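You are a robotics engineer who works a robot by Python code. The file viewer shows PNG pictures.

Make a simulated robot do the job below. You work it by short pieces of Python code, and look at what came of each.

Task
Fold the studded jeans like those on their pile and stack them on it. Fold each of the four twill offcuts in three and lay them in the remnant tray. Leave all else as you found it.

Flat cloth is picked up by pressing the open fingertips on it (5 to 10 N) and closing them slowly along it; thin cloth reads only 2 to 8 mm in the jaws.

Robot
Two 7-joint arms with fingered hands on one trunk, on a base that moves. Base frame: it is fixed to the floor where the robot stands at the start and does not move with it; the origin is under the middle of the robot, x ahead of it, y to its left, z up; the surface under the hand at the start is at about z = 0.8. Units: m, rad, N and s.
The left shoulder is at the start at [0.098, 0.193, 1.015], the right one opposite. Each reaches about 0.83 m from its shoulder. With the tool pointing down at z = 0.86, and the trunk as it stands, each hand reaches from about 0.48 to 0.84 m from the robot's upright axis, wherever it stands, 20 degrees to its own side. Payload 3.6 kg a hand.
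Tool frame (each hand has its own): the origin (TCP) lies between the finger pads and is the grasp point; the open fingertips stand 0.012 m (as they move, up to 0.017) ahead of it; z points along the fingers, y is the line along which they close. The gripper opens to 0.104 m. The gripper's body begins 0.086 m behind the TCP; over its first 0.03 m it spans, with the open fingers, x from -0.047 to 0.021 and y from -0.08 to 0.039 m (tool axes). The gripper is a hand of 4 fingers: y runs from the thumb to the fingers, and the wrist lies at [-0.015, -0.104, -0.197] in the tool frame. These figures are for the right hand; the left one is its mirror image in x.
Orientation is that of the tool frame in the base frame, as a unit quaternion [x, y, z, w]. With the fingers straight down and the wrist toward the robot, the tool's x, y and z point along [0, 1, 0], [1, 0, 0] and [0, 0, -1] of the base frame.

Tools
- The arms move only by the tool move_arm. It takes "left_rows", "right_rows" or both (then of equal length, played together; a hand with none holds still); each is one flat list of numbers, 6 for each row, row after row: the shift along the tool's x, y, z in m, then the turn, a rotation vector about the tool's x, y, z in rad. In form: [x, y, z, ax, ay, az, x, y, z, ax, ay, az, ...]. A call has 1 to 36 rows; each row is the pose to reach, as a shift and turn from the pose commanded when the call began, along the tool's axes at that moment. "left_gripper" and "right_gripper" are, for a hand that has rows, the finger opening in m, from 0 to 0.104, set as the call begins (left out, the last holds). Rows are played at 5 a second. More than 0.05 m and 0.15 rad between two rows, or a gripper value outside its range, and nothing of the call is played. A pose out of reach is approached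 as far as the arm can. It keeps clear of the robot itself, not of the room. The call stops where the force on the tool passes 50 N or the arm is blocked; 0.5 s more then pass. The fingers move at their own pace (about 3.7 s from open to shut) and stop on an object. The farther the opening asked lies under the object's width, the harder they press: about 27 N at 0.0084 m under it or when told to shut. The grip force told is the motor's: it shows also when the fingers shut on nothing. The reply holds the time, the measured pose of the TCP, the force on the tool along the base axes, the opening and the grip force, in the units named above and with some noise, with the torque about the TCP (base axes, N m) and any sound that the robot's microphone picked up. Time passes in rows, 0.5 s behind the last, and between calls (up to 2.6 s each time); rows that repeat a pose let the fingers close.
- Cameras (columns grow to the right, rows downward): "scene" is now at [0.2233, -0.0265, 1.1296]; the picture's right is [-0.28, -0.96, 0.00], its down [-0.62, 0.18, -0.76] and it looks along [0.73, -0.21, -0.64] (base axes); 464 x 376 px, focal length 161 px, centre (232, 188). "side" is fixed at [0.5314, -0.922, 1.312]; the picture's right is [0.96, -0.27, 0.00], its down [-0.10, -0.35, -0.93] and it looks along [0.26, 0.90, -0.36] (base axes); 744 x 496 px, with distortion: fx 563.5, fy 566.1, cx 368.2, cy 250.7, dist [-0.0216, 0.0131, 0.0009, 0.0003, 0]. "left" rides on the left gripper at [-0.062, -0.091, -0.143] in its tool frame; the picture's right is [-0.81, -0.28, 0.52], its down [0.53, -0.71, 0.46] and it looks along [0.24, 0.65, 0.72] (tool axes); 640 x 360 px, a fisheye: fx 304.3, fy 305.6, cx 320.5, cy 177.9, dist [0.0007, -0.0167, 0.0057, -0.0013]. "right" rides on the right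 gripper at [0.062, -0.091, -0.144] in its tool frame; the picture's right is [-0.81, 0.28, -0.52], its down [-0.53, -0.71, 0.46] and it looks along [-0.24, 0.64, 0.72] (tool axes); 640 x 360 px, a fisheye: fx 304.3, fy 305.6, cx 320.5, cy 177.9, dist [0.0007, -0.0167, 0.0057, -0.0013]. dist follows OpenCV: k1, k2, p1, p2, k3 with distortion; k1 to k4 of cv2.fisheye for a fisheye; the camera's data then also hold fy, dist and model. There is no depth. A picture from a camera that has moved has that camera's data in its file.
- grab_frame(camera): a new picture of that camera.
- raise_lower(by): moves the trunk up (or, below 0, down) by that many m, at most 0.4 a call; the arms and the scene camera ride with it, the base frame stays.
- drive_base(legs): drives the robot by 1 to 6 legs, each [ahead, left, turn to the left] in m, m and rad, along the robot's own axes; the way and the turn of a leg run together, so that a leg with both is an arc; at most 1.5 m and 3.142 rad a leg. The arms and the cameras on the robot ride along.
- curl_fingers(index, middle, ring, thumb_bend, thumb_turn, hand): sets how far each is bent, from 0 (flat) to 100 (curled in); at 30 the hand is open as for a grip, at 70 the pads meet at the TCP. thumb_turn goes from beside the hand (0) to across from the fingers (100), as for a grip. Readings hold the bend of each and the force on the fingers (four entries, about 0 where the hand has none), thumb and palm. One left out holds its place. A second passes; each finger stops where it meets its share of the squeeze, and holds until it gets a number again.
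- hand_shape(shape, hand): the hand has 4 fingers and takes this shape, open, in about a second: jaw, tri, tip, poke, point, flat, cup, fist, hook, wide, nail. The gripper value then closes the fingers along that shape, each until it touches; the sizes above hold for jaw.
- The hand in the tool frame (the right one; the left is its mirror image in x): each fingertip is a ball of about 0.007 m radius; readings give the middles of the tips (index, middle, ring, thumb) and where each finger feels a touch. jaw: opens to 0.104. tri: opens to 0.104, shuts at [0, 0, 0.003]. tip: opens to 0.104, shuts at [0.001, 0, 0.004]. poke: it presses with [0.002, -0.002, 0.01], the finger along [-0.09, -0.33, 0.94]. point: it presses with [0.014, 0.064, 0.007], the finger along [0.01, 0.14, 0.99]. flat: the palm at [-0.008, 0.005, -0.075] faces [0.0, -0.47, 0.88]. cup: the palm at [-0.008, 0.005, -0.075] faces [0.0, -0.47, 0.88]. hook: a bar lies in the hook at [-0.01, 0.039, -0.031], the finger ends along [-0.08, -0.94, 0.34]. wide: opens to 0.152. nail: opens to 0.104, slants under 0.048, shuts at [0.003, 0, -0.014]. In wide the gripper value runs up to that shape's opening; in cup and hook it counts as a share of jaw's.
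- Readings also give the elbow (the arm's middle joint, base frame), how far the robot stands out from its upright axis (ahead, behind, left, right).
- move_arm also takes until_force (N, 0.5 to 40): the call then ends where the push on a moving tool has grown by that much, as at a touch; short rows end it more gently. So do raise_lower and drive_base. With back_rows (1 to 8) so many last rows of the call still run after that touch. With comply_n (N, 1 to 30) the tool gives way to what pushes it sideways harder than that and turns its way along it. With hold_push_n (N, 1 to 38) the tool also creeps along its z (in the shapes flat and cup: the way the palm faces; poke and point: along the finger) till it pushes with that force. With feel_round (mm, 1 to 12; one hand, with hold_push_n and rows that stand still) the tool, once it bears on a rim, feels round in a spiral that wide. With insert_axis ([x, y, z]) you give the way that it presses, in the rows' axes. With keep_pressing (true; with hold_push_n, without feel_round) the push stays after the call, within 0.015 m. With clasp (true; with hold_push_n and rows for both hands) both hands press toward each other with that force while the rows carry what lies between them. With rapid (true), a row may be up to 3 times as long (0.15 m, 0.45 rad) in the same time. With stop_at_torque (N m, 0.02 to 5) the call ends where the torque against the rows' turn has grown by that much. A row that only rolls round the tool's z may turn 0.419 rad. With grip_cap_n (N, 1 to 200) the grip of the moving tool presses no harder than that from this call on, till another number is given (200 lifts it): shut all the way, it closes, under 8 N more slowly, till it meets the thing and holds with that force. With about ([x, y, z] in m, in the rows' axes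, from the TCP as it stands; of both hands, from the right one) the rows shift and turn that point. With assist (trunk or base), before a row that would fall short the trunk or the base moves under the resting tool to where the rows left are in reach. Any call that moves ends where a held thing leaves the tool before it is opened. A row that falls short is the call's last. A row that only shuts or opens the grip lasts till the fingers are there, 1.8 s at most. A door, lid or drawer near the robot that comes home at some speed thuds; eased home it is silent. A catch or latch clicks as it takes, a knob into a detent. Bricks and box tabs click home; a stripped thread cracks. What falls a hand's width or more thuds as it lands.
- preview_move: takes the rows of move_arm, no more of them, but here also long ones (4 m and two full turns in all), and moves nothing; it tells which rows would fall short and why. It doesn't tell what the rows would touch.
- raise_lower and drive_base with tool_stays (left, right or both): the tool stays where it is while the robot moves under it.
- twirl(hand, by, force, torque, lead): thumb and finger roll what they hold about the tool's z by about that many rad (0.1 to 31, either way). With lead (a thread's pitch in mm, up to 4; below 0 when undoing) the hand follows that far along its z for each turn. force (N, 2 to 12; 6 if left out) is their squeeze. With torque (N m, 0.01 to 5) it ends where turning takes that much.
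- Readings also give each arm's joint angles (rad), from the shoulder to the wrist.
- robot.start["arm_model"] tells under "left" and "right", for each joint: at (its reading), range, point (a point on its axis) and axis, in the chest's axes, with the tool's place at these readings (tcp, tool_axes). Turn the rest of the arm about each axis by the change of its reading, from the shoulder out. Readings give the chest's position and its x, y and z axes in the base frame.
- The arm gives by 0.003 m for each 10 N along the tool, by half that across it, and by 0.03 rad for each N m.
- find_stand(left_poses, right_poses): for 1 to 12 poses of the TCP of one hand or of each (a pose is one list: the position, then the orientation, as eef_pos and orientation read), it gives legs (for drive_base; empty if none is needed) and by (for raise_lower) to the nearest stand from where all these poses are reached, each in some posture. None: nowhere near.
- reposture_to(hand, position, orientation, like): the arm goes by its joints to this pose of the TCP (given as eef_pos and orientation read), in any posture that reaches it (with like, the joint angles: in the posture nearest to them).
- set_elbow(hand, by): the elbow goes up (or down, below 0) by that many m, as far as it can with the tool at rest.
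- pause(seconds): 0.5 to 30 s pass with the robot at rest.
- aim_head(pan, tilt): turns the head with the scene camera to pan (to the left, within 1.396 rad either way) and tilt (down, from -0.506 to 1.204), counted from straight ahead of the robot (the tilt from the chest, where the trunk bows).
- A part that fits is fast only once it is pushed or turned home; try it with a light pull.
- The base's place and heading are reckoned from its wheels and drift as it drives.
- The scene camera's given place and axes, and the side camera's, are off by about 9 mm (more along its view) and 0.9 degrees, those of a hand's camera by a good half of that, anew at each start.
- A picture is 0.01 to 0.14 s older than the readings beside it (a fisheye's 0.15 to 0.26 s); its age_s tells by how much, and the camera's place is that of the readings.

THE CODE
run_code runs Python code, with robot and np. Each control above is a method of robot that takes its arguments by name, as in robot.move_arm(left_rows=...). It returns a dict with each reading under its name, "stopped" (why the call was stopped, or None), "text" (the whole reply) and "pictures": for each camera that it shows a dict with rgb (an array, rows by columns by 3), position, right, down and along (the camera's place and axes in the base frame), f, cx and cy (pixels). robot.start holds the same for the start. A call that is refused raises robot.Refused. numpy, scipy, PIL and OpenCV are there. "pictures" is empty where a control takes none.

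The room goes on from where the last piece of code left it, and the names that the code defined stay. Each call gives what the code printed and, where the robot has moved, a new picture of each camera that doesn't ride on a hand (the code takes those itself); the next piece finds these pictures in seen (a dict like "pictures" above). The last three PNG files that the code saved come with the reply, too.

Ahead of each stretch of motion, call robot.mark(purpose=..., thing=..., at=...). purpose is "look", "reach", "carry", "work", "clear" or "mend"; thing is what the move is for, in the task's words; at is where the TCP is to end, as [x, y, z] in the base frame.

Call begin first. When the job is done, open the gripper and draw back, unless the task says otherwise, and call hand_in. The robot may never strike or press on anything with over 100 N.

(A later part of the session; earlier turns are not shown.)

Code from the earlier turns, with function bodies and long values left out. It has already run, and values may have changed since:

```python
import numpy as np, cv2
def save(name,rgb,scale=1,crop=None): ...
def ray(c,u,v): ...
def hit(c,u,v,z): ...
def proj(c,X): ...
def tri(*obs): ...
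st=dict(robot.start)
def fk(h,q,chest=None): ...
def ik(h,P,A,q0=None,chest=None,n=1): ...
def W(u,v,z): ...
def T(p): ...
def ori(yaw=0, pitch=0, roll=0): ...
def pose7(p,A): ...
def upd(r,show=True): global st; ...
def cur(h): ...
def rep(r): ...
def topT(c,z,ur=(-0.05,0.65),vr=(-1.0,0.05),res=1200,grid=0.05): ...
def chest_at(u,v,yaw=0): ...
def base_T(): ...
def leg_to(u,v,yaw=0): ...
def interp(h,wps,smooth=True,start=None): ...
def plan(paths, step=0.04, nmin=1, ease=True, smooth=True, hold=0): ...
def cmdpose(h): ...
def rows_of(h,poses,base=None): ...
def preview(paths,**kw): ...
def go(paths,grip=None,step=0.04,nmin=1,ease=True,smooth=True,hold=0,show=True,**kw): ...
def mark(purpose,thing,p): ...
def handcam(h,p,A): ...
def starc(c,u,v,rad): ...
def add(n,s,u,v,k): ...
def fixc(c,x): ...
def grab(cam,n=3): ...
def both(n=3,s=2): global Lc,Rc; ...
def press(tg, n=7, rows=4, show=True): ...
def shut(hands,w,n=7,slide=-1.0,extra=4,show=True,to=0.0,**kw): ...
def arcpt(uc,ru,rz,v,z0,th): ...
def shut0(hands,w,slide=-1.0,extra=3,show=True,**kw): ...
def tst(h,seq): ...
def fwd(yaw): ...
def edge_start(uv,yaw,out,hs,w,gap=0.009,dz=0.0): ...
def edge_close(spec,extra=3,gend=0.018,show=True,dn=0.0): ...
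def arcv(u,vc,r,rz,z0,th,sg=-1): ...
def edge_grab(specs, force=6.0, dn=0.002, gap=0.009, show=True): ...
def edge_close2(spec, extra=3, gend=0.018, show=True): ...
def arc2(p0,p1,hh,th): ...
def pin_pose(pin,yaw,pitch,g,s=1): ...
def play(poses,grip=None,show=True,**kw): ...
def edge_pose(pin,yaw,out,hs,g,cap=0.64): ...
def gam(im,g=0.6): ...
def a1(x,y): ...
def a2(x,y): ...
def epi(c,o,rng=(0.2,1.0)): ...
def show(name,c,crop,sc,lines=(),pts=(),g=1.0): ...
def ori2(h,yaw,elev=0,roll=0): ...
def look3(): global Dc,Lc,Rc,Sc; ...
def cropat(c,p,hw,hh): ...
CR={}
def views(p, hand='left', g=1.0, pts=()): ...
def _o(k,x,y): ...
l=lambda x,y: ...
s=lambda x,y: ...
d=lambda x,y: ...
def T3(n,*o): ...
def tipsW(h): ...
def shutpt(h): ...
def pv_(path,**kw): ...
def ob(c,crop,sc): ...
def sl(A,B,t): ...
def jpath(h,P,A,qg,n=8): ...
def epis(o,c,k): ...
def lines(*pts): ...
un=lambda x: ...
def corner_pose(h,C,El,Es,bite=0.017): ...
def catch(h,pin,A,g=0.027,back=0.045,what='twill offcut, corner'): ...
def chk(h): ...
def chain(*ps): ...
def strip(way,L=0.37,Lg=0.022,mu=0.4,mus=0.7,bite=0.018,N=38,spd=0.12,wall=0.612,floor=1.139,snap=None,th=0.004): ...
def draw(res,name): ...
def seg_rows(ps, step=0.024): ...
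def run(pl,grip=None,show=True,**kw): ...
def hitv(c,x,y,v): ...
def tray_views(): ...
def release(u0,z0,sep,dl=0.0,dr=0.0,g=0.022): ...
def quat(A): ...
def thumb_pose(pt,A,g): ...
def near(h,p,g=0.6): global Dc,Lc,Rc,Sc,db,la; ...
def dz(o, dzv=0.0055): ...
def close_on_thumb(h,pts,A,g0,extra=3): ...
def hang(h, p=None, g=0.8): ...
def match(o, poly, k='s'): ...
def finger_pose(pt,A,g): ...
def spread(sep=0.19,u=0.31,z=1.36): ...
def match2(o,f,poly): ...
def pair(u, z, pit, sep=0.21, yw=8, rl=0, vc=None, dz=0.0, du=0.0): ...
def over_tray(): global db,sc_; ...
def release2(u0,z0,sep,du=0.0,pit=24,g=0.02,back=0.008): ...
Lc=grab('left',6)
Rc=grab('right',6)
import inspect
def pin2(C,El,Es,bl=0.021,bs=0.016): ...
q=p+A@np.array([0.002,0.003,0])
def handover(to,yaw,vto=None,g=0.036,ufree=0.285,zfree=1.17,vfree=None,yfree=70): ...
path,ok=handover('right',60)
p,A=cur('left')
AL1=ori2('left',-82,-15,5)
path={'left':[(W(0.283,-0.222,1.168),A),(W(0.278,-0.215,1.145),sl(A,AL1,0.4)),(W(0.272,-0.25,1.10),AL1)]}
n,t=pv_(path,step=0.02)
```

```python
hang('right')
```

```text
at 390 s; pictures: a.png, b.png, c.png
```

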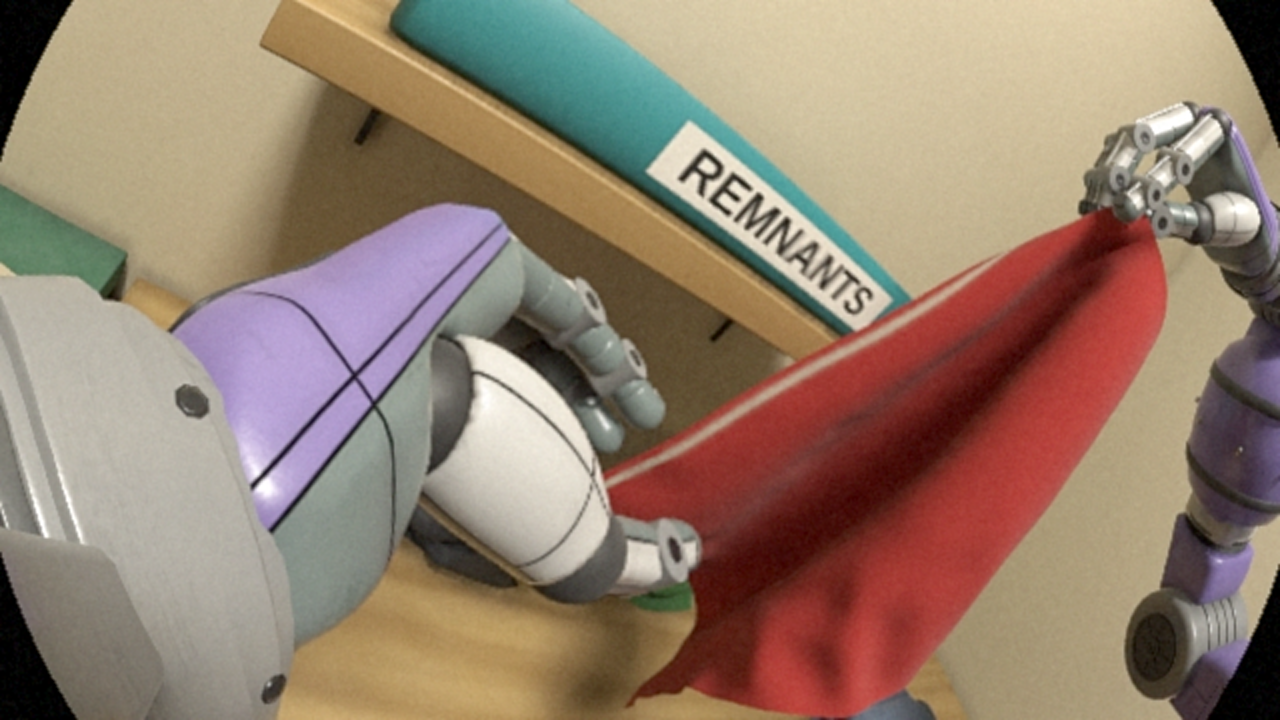

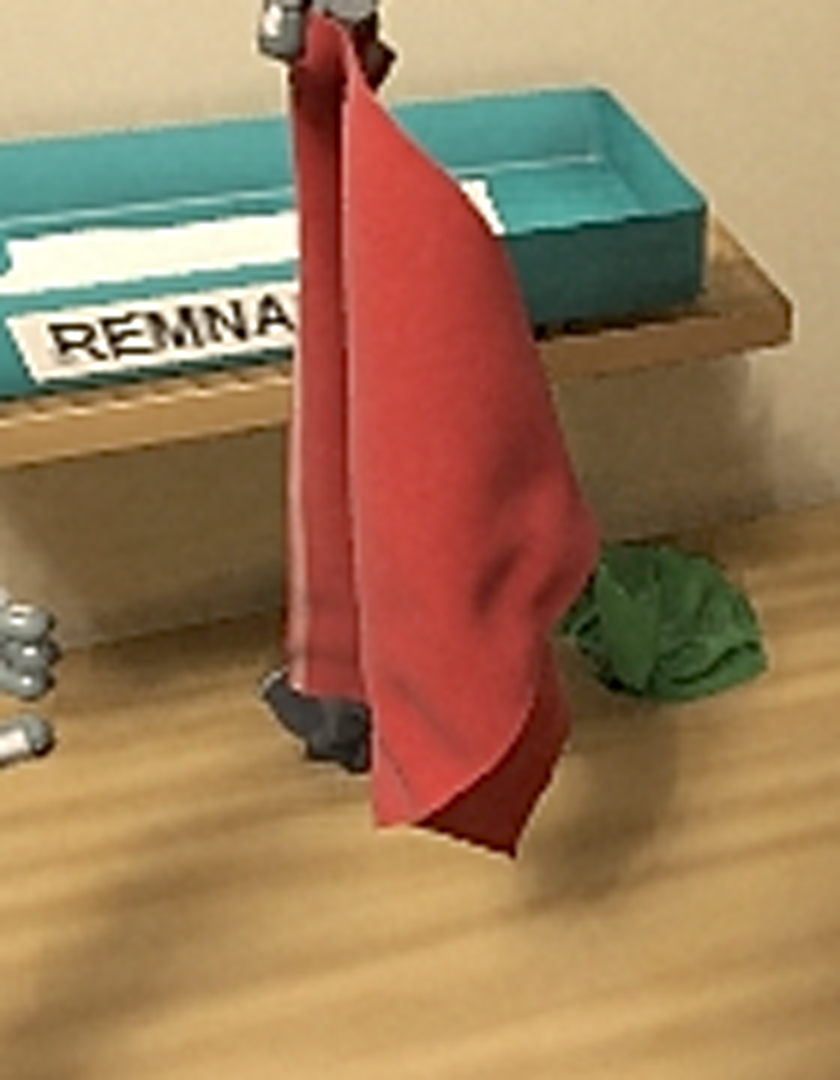

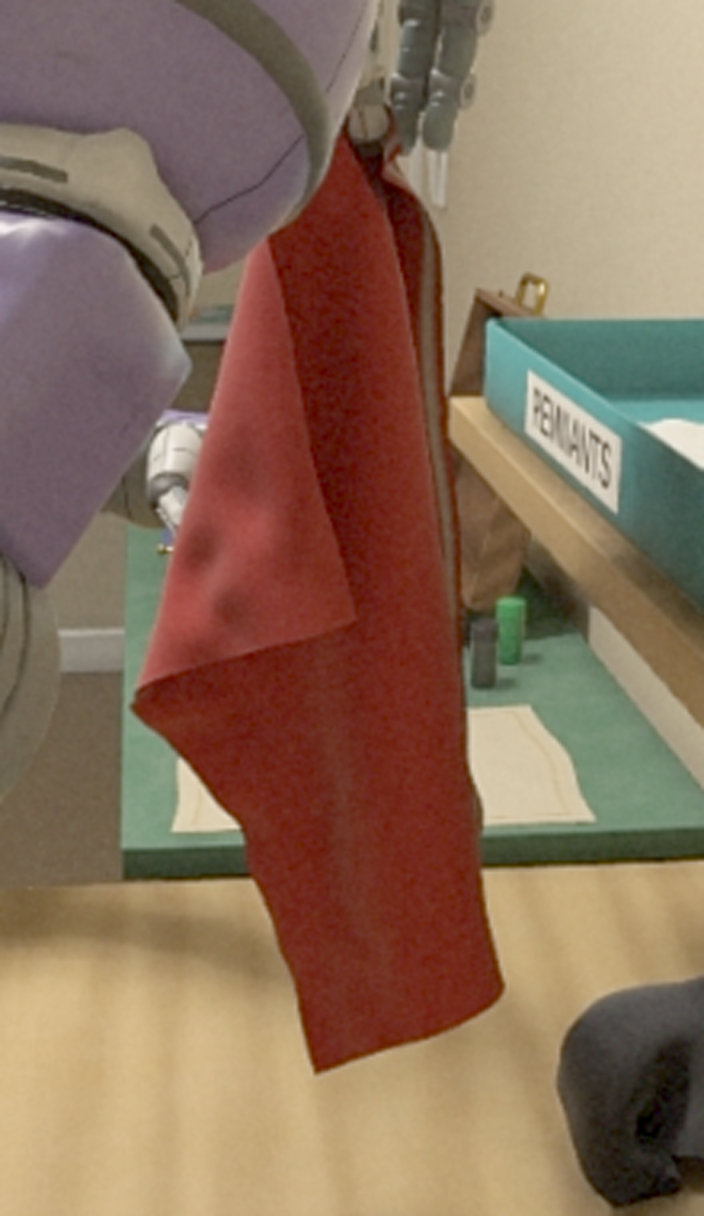

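```python
B=T3('B',s(598,545),d(355,620))
F1=T3('near fold',s(378,827),d(135,708),l(845,716))
Cb=T3('bottom',s(515,856),d(317,1072),l(630,704))
F2=T3('far fold',s(568,725),d(503,992))
Es=match(d(300,390),[(598,545),(500,235),(370,90)])
El=match(d(280,640),[(598,545),(545,620),(525,720),(420,822)])
p,A=cur('right'); print(T(p))
for nm,X in(('B',B),('F1',F1),('F2',F2),('C',Cb),('Es',Es),('El',El)): print(nm,(T(X)-T(p)).round(3))
for tgt in [(-40,0,20),(-60,-10,20),(-75,-15,20),(-90,-25,10),(-75,-25,10),(-75,-10,35),(150,0,-30),(170,-10,-35)]:
    A1=ori(*tgt); mid=ori((60+tgt[0])/2,(28+tgt[1])/2,(8+tgt[2])/2+(10 if tgt[0]<0 else 0))
    print(tgt,pv_({'right':[(W(0.30,-0.40,1.30),mid),(W(0.30,-0.40,1.30),A1)]},step=0.03))
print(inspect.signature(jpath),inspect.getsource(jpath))
```

```text
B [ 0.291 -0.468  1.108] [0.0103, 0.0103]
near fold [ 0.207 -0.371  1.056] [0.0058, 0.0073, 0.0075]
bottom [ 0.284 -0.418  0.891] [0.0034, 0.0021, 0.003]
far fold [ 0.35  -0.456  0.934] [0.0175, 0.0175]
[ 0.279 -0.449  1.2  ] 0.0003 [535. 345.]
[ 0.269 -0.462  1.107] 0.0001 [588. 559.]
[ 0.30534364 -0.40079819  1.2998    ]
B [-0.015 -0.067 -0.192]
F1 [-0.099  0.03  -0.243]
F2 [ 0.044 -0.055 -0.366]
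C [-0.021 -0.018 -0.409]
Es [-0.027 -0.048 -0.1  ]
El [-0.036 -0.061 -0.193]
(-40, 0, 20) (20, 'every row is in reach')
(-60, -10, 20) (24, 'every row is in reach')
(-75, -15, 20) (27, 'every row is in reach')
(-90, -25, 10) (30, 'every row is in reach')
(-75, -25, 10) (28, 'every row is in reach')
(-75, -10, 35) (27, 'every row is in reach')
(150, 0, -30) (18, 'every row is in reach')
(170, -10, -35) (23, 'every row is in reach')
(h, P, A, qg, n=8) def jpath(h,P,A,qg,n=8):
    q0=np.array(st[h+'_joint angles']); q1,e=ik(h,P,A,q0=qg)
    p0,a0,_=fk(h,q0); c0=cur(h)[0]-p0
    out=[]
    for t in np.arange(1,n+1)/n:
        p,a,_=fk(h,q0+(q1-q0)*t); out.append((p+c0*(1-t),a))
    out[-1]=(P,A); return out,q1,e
at 390 s; pictures: scene, side
```

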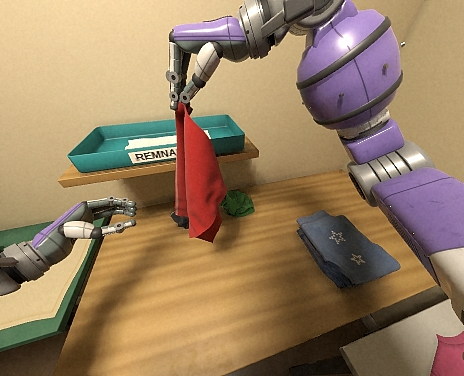

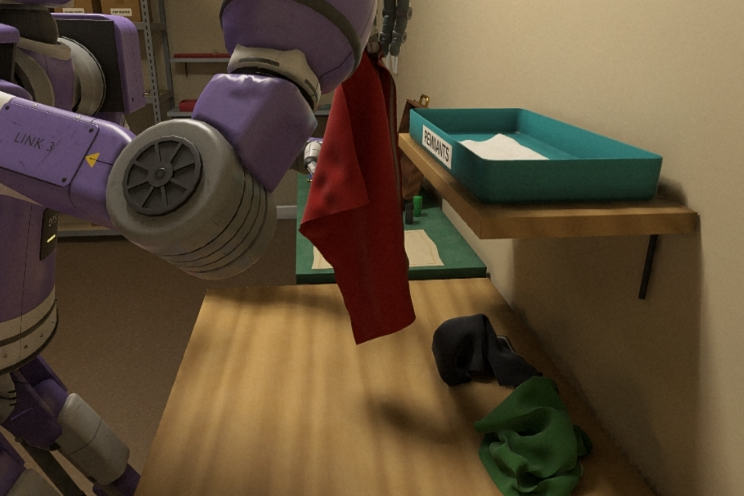

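```python
print([ (j['range']) for j in robot.start['arm_model']['left']['joints']] if 'joints' in robot.start['arm_model']['left'] else robot.start['arm_model']['left'].keys())
def okp(h,path): 
    n,t=pv_({h:path},step=0.03); return 'ok' if 'every row' in t else t[:150]
for P in [(0.29,-0.35,1.08),(0.29,-0.38,1.05)]:
  for yw in (-45,-60,-72):
    for el in (-25,0,20):
        print(P,yw,el,okp('left',[(W(*P),ori2('left',yw,el,0))]))
for yw in (-110,-125,-140):
    print(yw,okp('left',[(W(0.32,-0.40,1.08),ori2('left',yw,-15,0))]))
for tgt in [(-105,-25,10),(-120,-25,5),(-135,-25,0),(-150,-20,-10)]:
    A1=ori(*tgt); m1=ori(0,20,20); m2=ori(-60,-10,20)
    print(tgt,okp('right',[(W(0.30,-0.40,1.30),m1),(W(0.30,-0.40,1.30),m2),(W(0.30,-0.40,1.30),A1)]))
```

```text
dict_keys(['at', 'range', 'point', 'axis', 'slides', 'tcp', 'tool_axes'])
(0.29, -0.35, 1.08) -45 -25 ok
(0.29, -0.35, 1.08) -45 0 ok
(0.29, -0.35, 1.08) -45 20 left hand would fall short: row 9, 10 (row 9: the arm would meet the robot's body; short by 0.005 m and 0.052 rad; the last pose is in reach with the 
(0.29, -0.35, 1.08) -60 -25 ok
(0.29, -0.35, 1.08) -60 0 ok
(0.29, -0.35, 1.08) -60 20 ok
(0.29, -0.35, 1.08) -72 -25 ok
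(0.29, -0.35, 1.08) -72 0 ok
(0.29, -0.35, 1.08) -72 20 ok
(0.29, -0.38, 1.05) -45 -25 ok
(0.29, -0.38, 1.05) -45 0 ok
(0.29, -0.38, 1.05) -45 20 left hand would fall short: row 8, 9, 10 (row 8: the arm would meet the robot's body; short by 0.016 m and 0.105 rad; another posture of the arm reach
(0.29, -0.38, 1.05) -60 -25 ok
(0.29, -0.38, 1.05) -60 0 ok
(0.29, -0.38, 1.05) -60 20 ok
(0.29, -0.38, 1.05) -72 -25 ok
(0.29, -0.38, 1.05) -72 0 ok
(0.29, -0.38, 1.05) -72 20 ok
-110 ok
-125 ok
-140 ok
(-105, -25, 10) ok
(-120, -25, 5) right hand would fall short: row 35 (row 35: joint 6, 7 at its end (1 is at the shoulder); short by 0.001 m and 0.209 rad; another posture of the arm 
(-135, -25, 0) right hand would fall short: row 33 (row 33: joint 6, 7 at its end (1 is at the shoulder); short by 0.002 m and 0.175 rad; another posture of the arm 
(-150, -20, -10) right hand would fall short: row 32, 33 (row 32: joint 5, 6 at its end (1 is at the shoulder); short by 0.002 m and 0.995 rad; another posture of the 
at 390 s; pictures: scene, side
```

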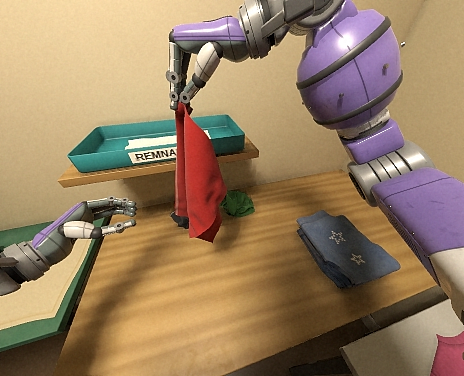

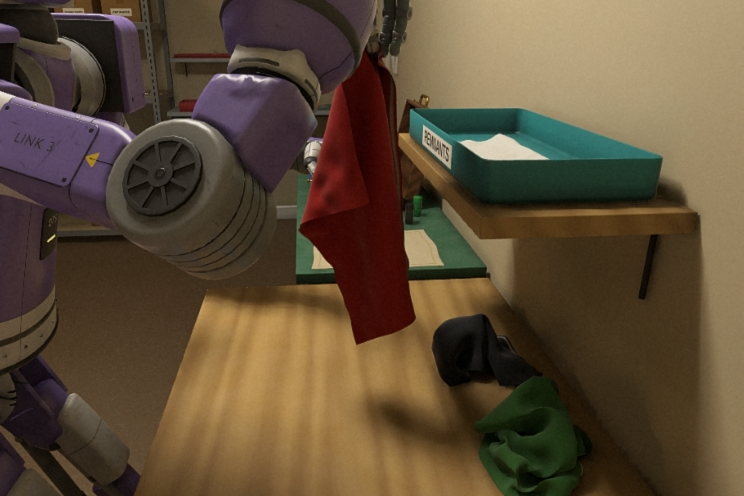

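```python
print(T(cur('left')[0]).round(3),T(cur('right')[0]).round(3))
AL0=cur('left')[1]; AL1=ori2('left',-62,-15,3)
path={'right':[(W(0.30,-0.405,1.30),ori(5,20,20)),(W(0.296,-0.41,1.30),ori(-48,-2,22)),(W(0.293,-0.415,1.30),ori(-96,-22,12))],
      'left':[(W(0.267,-0.25,1.10),sl(AL0,AL1,0.33)),(W(0.26,-0.258,1.10),sl(AL0,AL1,0.67)),(W(0.255,-0.275,1.10),AL1)]}
n,t=pv_(path,step=0.03); print(n,t)
if 'every row' in t:
    mark('mend','twill offcut (red), turn its corner to the left hand',path['right'][-1][0]); go(path,step=0.03)
```

```text
[ 0.272 -0.25   1.1  ] [ 0.305 -0.401  1.3  ]
31 left hand would fall short: row 28, 29, 30, 31 (row 28: joint 4 at its end (1 is at the shoulder); short by 0.003 m and 0.017 rad; the last pose is in reach with the trunk moved by 0.05 m; with assist the robot looks for a place from which the rows are in reach)
at 390 s; pictures: scene, side
```

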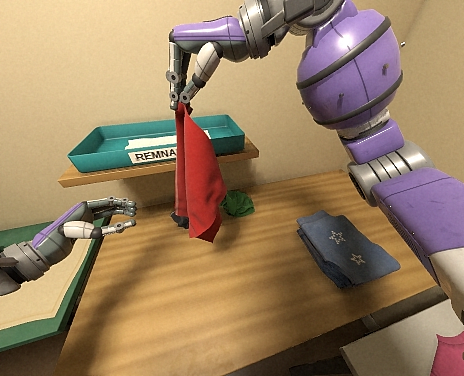

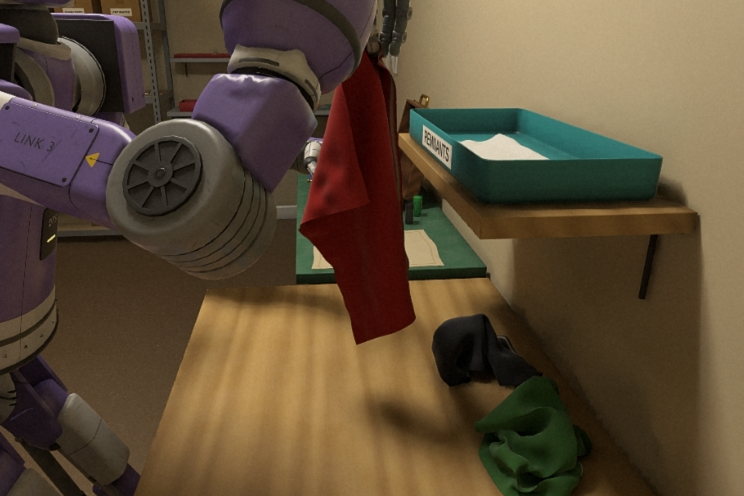

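```python
path={'right':[(W(0.302,-0.405,1.298),ori(5,20,20)),(W(0.30,-0.41,1.294),ori(-48,-2,22)),(W(0.298,-0.415,1.29),ori(-96,-22,12))]}
n,t=pv_(path,step=0.03); print(n,t)
if 'every row' in t:
    mark('mend','twill offcut (red), turn its corner to the left hand',path['right'][-1][0]); go(path,step=0.03)
```

```text
31 every row is in reach
t 396.7 stopped: None
  left uvz [ 0.272 -0.25   1.1  ] F [-2.9, 3.5, 2.8] w 0.033 g 0.1 q [0.33, 0.59, 0.09, 2.24, 1.32, -0.84, 0.85] elb [-0.1  -0.    0.99]
  right uvz [ 0.299 -0.414  1.29 ] F [0.2, 0.3, -0.9] w 0.0 g 26.9 q [2.68, 0.3, -1.81, 1.46, 2.02, -1.87, 2.84] elb [ 0.1  -0.63  1.46]
   ["right joints allow a turn about the tool's z of: [0.698, -5.585]"]
  err right [0.0005 0.0007 0.0001] 0.007
at 397 s; pictures: scene, side
```

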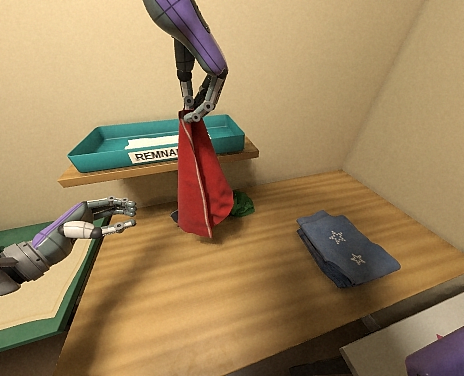

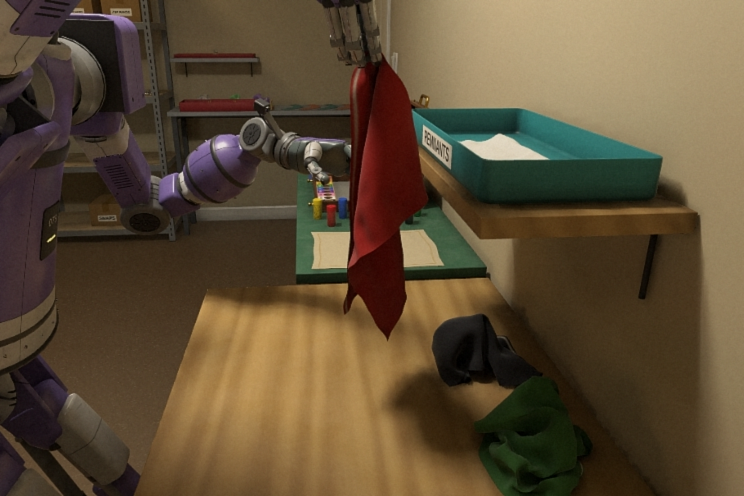

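```python
hang('right')
```

```text
at 399 s; pictures: a.png, b.png, c.png
```

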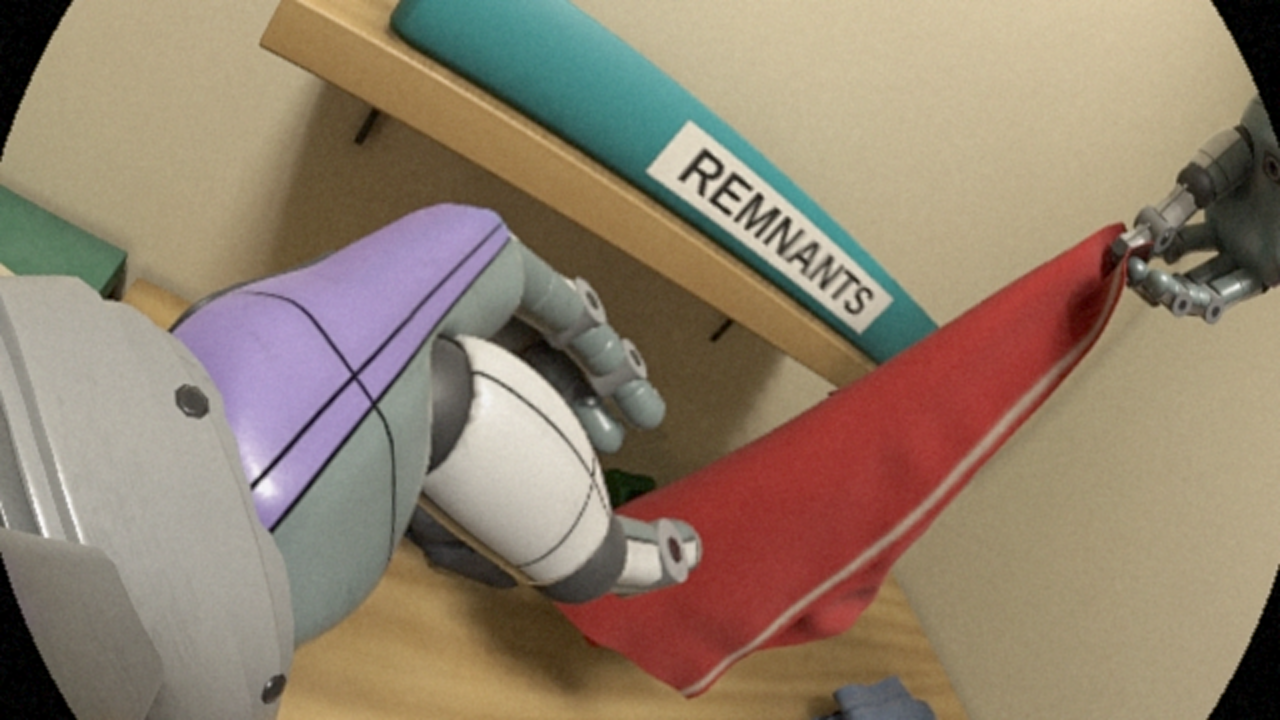

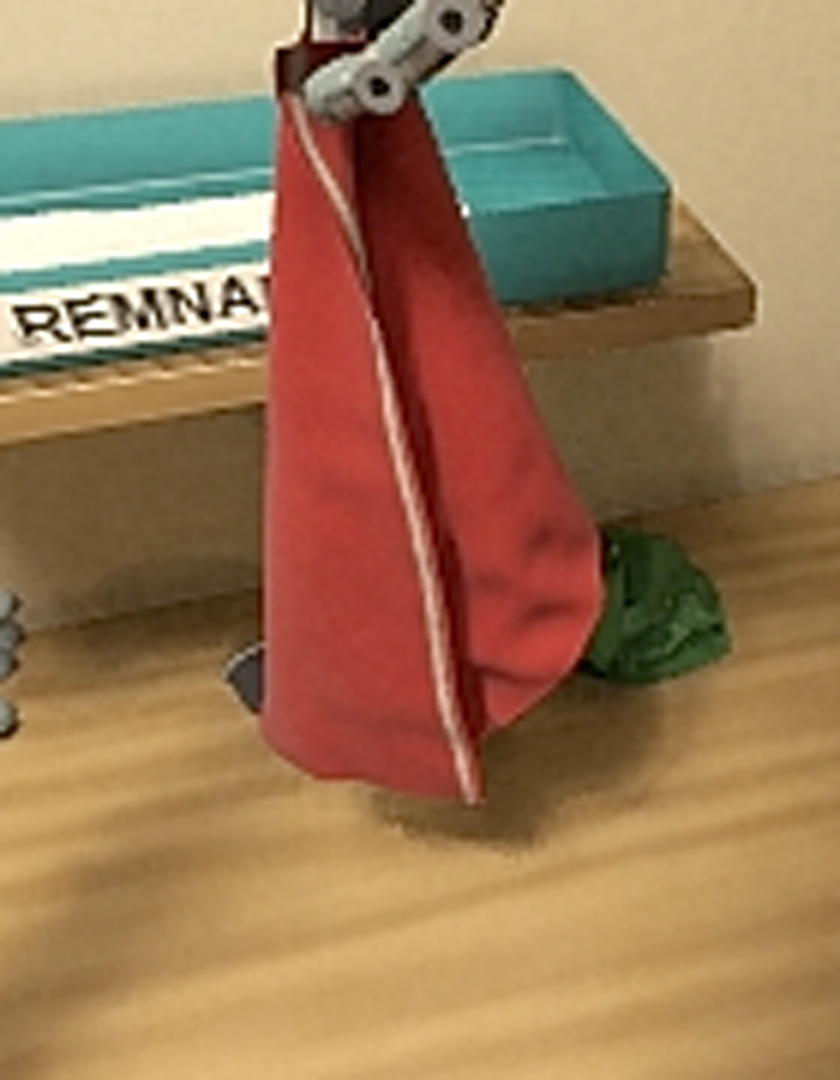

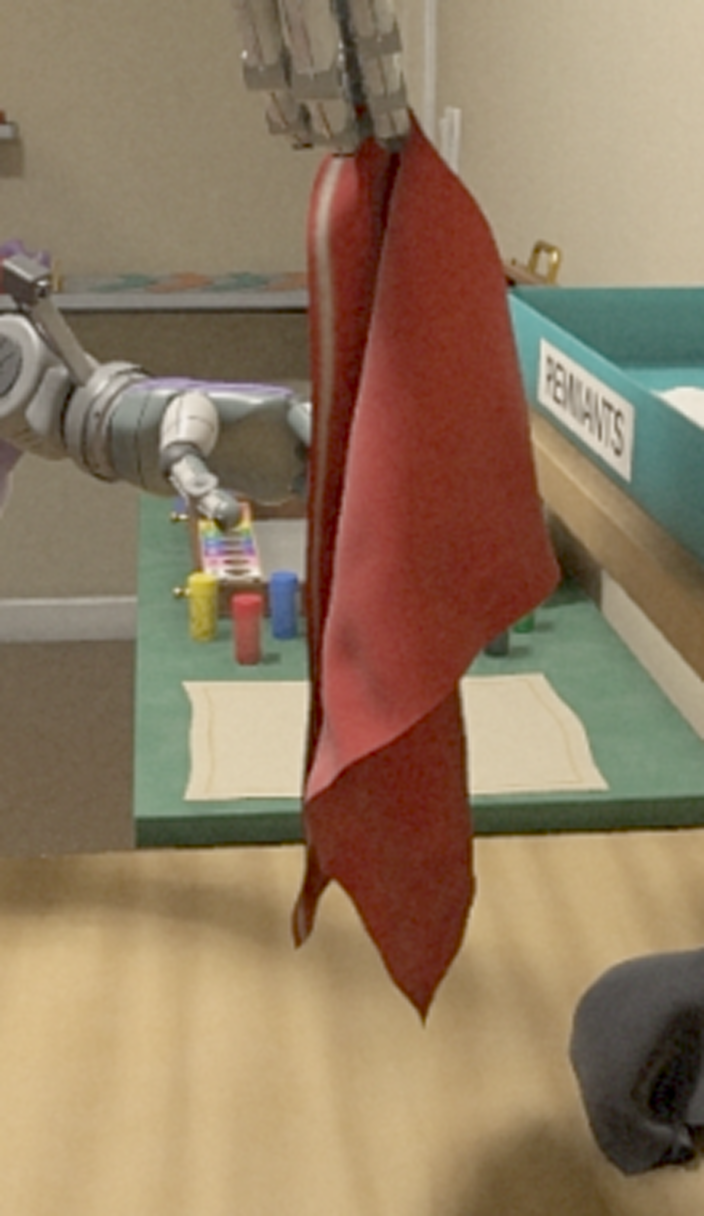

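```python
B=T3('B',s(598,550),d(558,575))
F1=T3('fold',s(485,735),d(308,798))
D=T3('D',s(480,803),d(297,948),l(693,697))
for q in [(480,660),(400,735),(520,350),(485,210)]:
    match(d(*q),[(485,735),(560,685),(600,610),(598,545),(500,300),(420,100)])
p,A=cur('right'); print(T(p))
for nm,X in(('B',B),('F1',F1),('D',D)): print(nm,(T(X)-T(p)).round(3))
for tgt in [(-5,-20,10),(-10,-15,10),(0,-10,10),(-15,-22,12)]:
    for uu in (0.27,0.29):
        print(tgt,uu,okp('right',[(W(uu,-0.415,1.30),ori(*tgt))]))
```

```text
B [ 0.337 -0.489  1.093] [0.0435, 0.0435]
fold [ 0.271 -0.423  1.006] [0.0079, 0.0079]
D [ 0.27  -0.422  0.942] [0.0039, 0.0031, 0.0039]
[ 0.339 -0.484  1.091] 0.0001 [565. 462.]
[ 0.307 -0.491  1.064] 0.0001 [598. 546.]
[ 0.357 -0.453  1.203] 0.0 [470. 225.]
[ 0.345 -0.439  1.252] 0.0002 [424. 110.]
[ 0.29852794 -0.41427395  1.2901    ]
B [ 0.039 -0.074 -0.197]
F1 [-0.028 -0.009 -0.284]
D [-0.029 -0.008 -0.348]
(-5, -20, 10) 0.27 ok
(-5, -20, 10) 0.29 ok
(-10, -15, 10) 0.27 ok
(-10, -15, 10) 0.29 ok
(0, -10, 10) 0.27 ok
(0, -10, 10) 0.29 ok
(-15, -22, 12) 0.27 ok
(-15, -22, 12) 0.29 ok
at 401 s; pictures: scene, side
```

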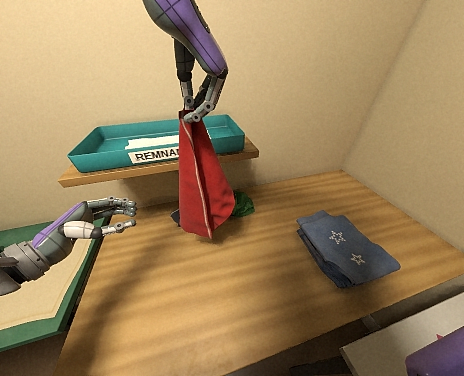

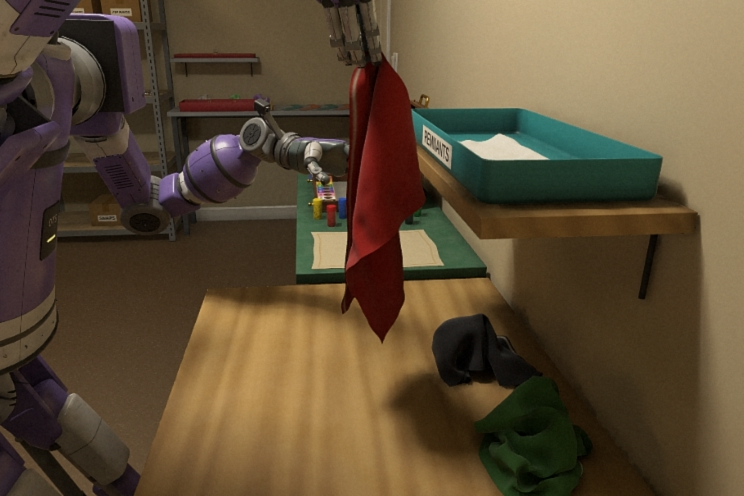

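```python
path={'right':[(W(0.272,-0.42,1.305),ori(-28,-20,12))]}
n,t=pv_(path,step=0.03,nmin=14); print(n,t)
if 'every row' in t:
    mark('mend','twill offcut (red), turn its corner to the left hand',path['right'][-1][0]); go(path,step=0.03,nmin=14)
```

```text
14 every row is in reach
t 403.9 stopped: None
  left uvz [ 0.272 -0.25   1.1  ] F [-2.7, 3.4, 2.6] w 0.033 g 0.1 q [0.34, 0.6, 0.09, 2.24, 1.32, -0.84, 0.85] elb [-0.1  -0.    0.99]
  right uvz [ 0.272 -0.42   1.305] F [-0.1, 0.4, -0.8] w 0.0 g 27.0 q [2.61, 0.55, -1.6, 1.65, 1.88, -1.69, 1.72] elb [ 0.09 -0.7   1.43]
   ["right joints allow a turn about the tool's z of: [1.222, -2.967]"]
  err right [-0.0002 -0.0001  0.0001] 0.005
at 404 s; pictures: scene, side
```

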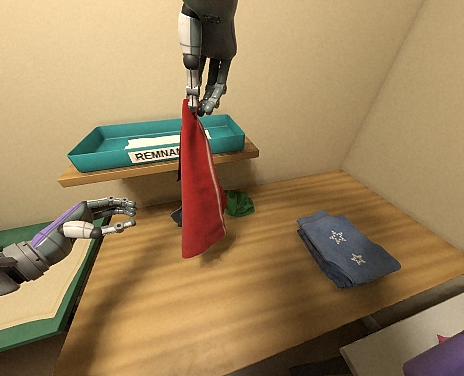

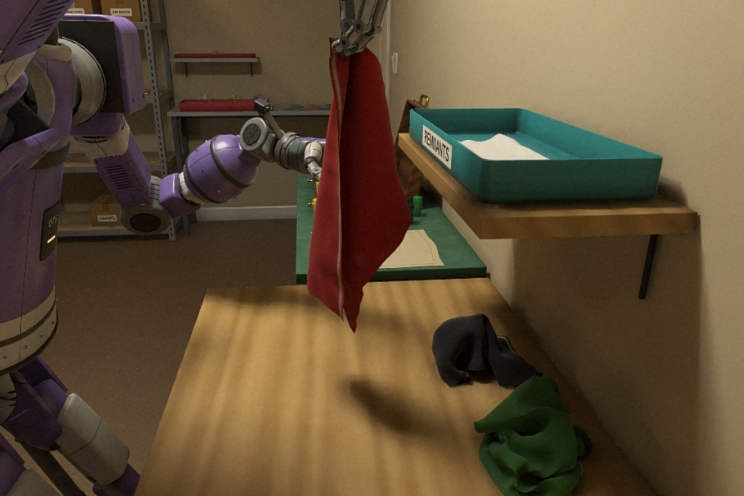

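```python
hang('right')
```

```text
at 406 s; pictures: a.png, b.png, c.png
```

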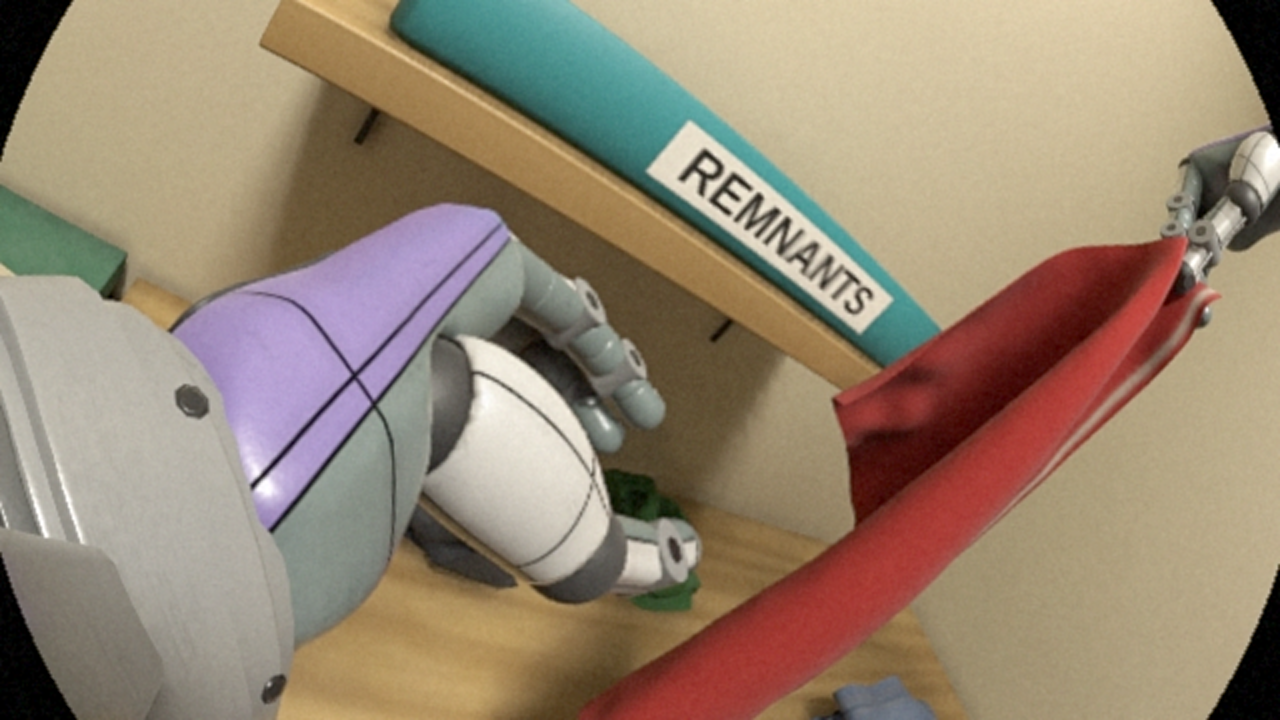

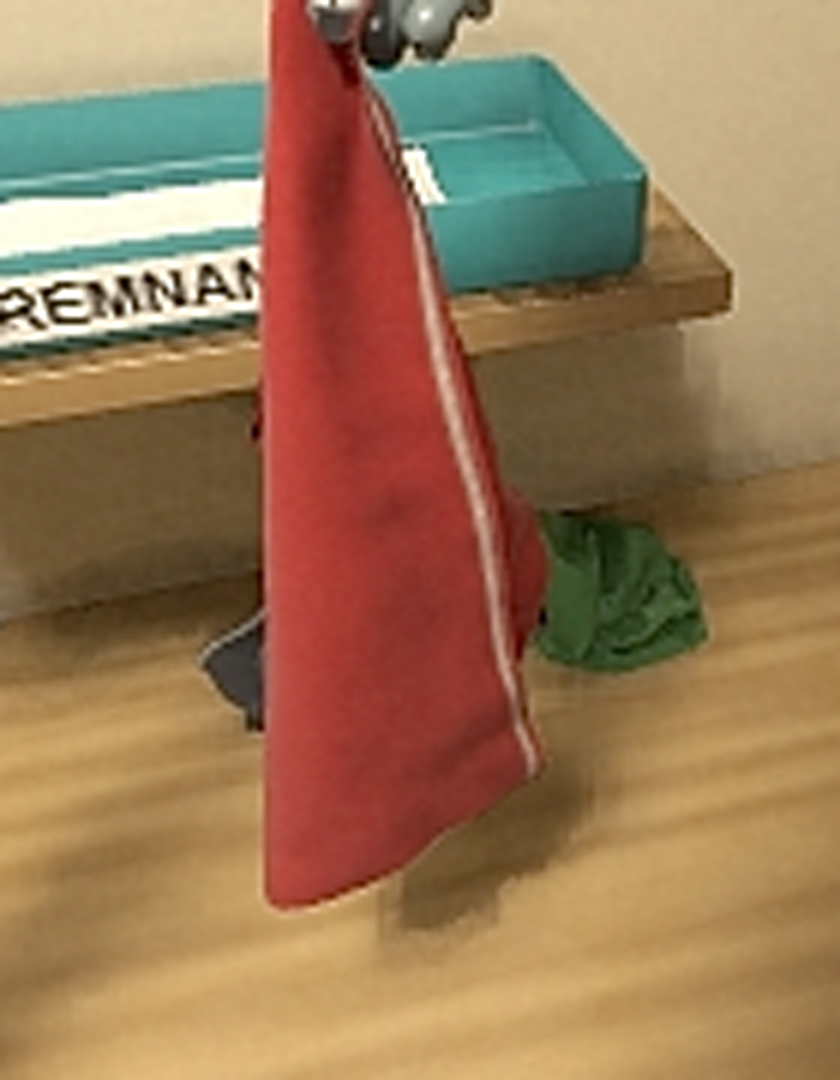

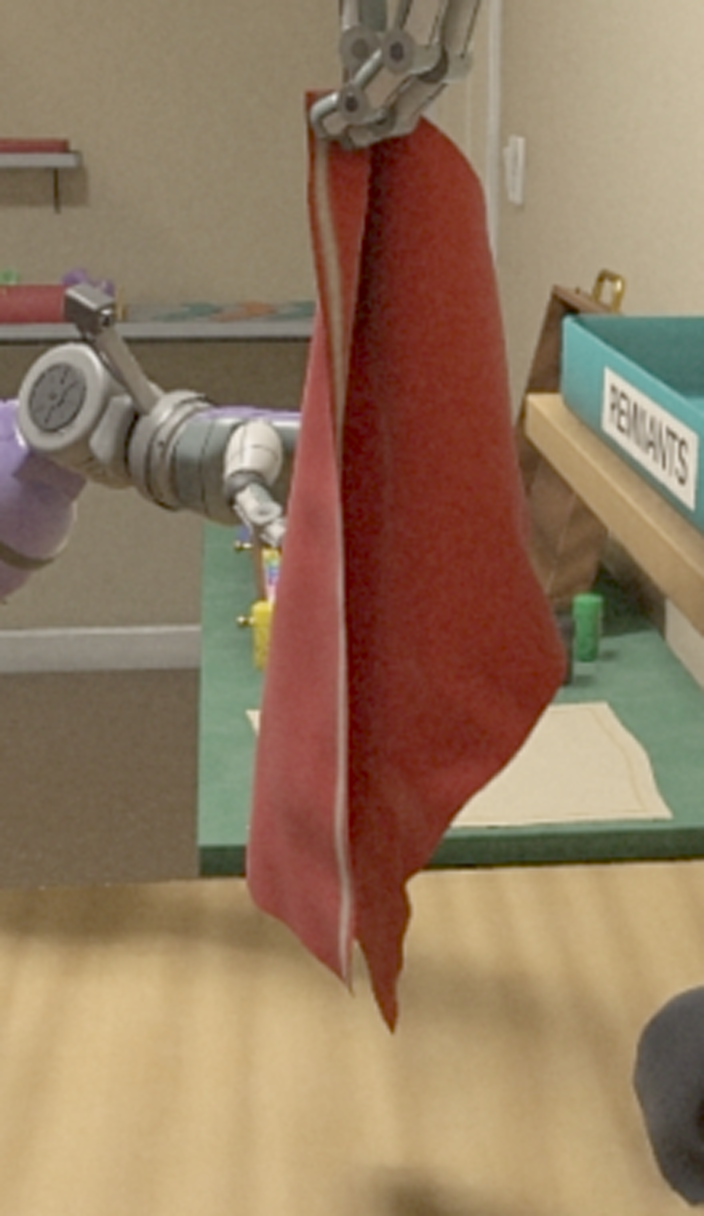

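```python
B=T3('B',l(833,402),s(252,436))
e1=match(l(850,462),[(520,520),(565,680),(470,800),(410,880)],'d')
e2=match(l(857,520),[(565,680),(470,800),(410,880)],'d')
e3=match(l(1065,250),[(420,118),(475,175),(495,260),(520,480)],'d')
e4=match(l(940,332),[(475,175),(495,260),(520,480)],'d')
lines((833,402),(846,440),(850,462),(857,520),(940,332))
c_,cr,sc=CR['l']; show('a.png',Lc,(390,150,510,290),8,g=0.6)
```

```text
B [ 0.327 -0.362  1.131] [0.0014, 0.0014]
[ 0.35  -0.453  1.094] 0.0 [558. 656.]
[ 0.33  -0.481  1.07 ] 0.0 [518. 739.]
[ 0.323 -0.409  1.264] 0.0001 [481. 202.]
[ 0.338 -0.399  1.187] 0.0001 [511. 398.]
at 406 s; pictures: b.png, c.png, a.png
```

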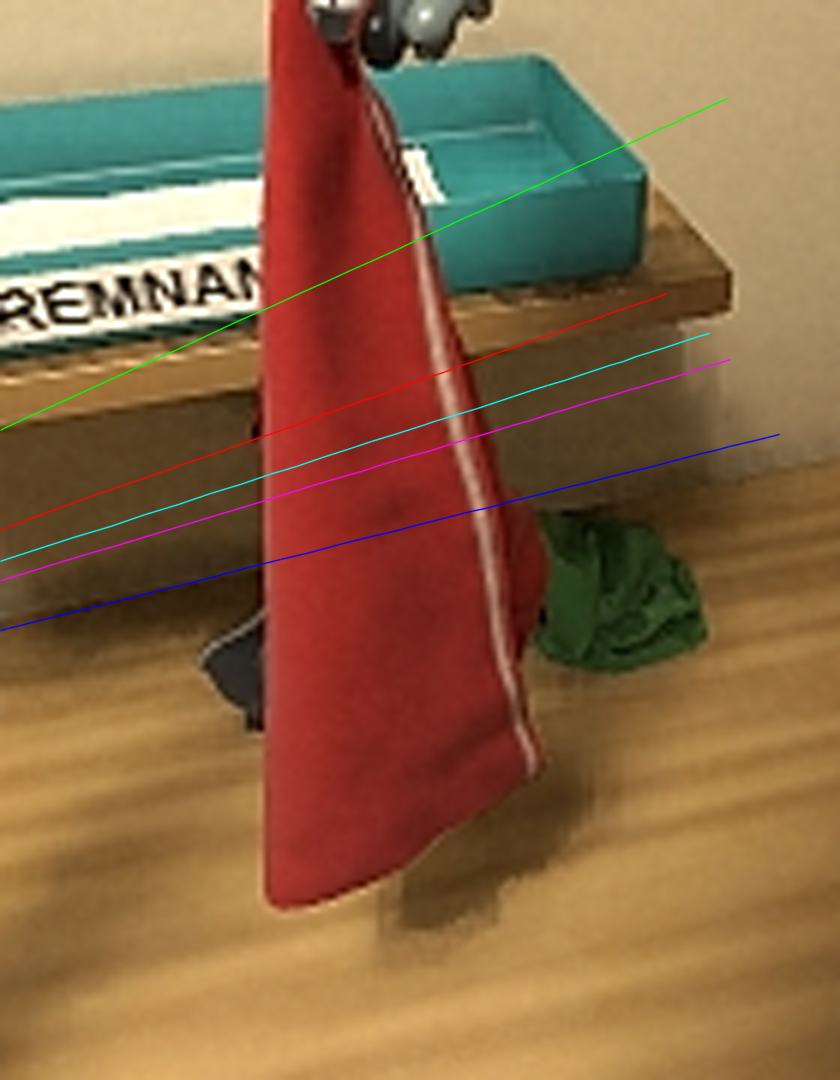

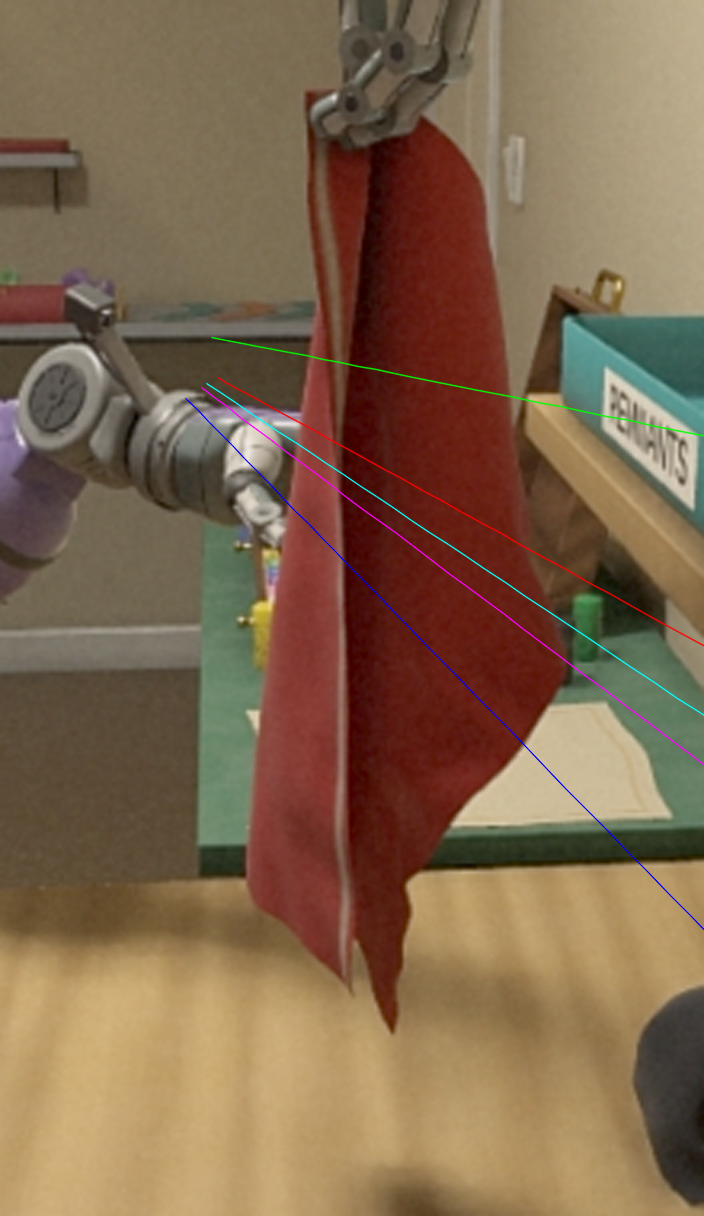

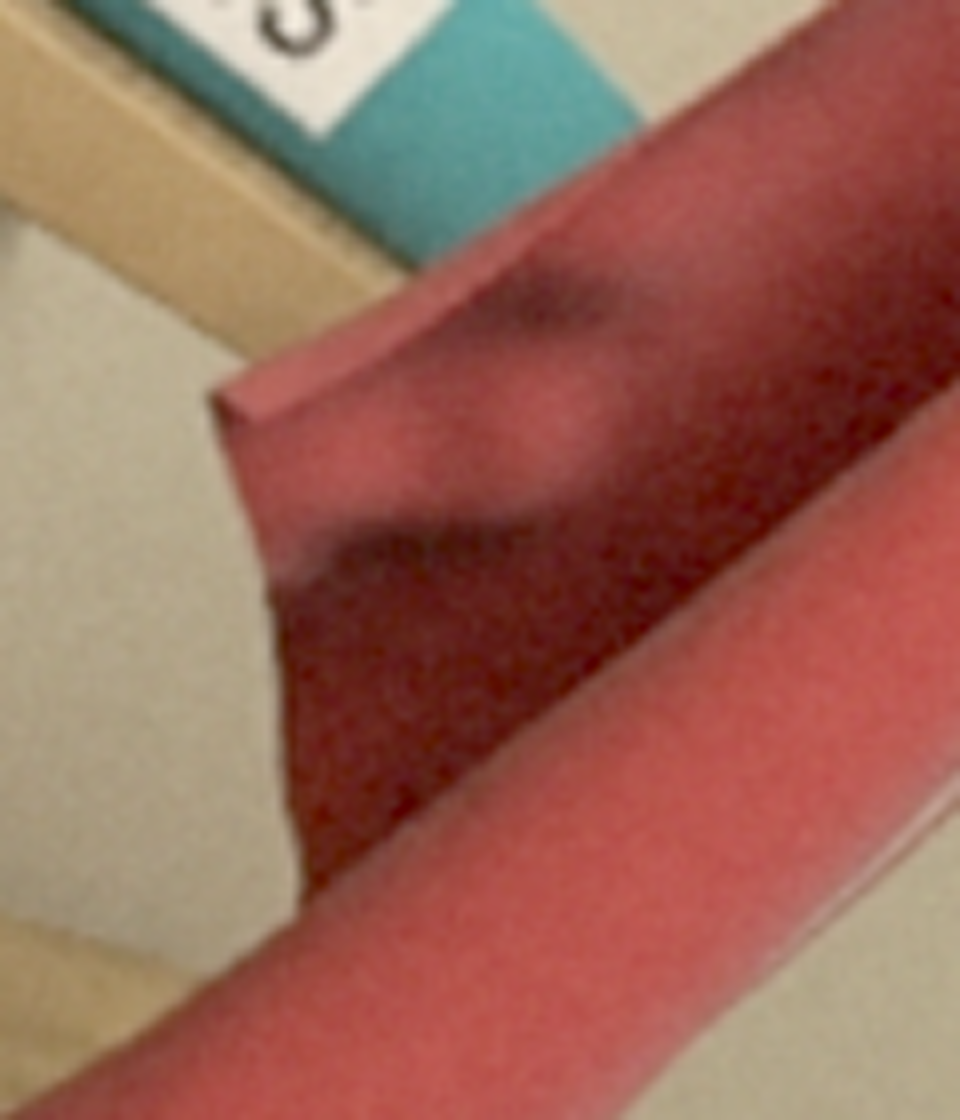

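```python
B=T3('B',l(842,406),s(252,436))
pin,a,b,n=pin2(B,B+(W(0.5,-0.78,-0.35)-W(0,0,0)),B+(W(0.15,-0.35,0.92)-W(0,0,0)),0.021,0.016)
A=ori2('left',-63,-20,5); print(A[:,1]@n,A[:,2]@a)
catch('left',pin,A,g=0.036,what='twill offcut (red), second corner')
```

```text
B [ 0.322 -0.363  1.133] [0.0018, 0.0018]
long [ 0.5  -0.79 -0.35] short [ 0.15 -0.35  0.92] n [0.85 0.52 0.06] pin [ 0.333 -0.383  1.147]
0.9941011592992957 0.9956393681896464
every row is in reach
t 411.6 stopped: None
  left uvz [ 0.332 -0.381  1.148] F [-2.8, 3.9, 2.1] w 0.0365 g 0.0 q [0.75, 0.22, -0.44, 2.31, 0.18, -1.22, 1.56] elb [ 0.02 -0.12  0.98]
  right uvz [ 0.272 -0.42   1.305] F [0.4, 0.0, -0.2] w 0.0 g 26.9 q [2.61, 0.55, -1.6, 1.66, 1.88, -1.68, 1.72] elb [ 0.09 -0.7   1.43]
   ["left joints allow a turn about the tool's z of: [5.934, -0.873]"]
  err left [ 0.0003 -0.0006  0.0001] 0.003
at 412 s; pictures: scene, side, a.png, b.png, c.png
```

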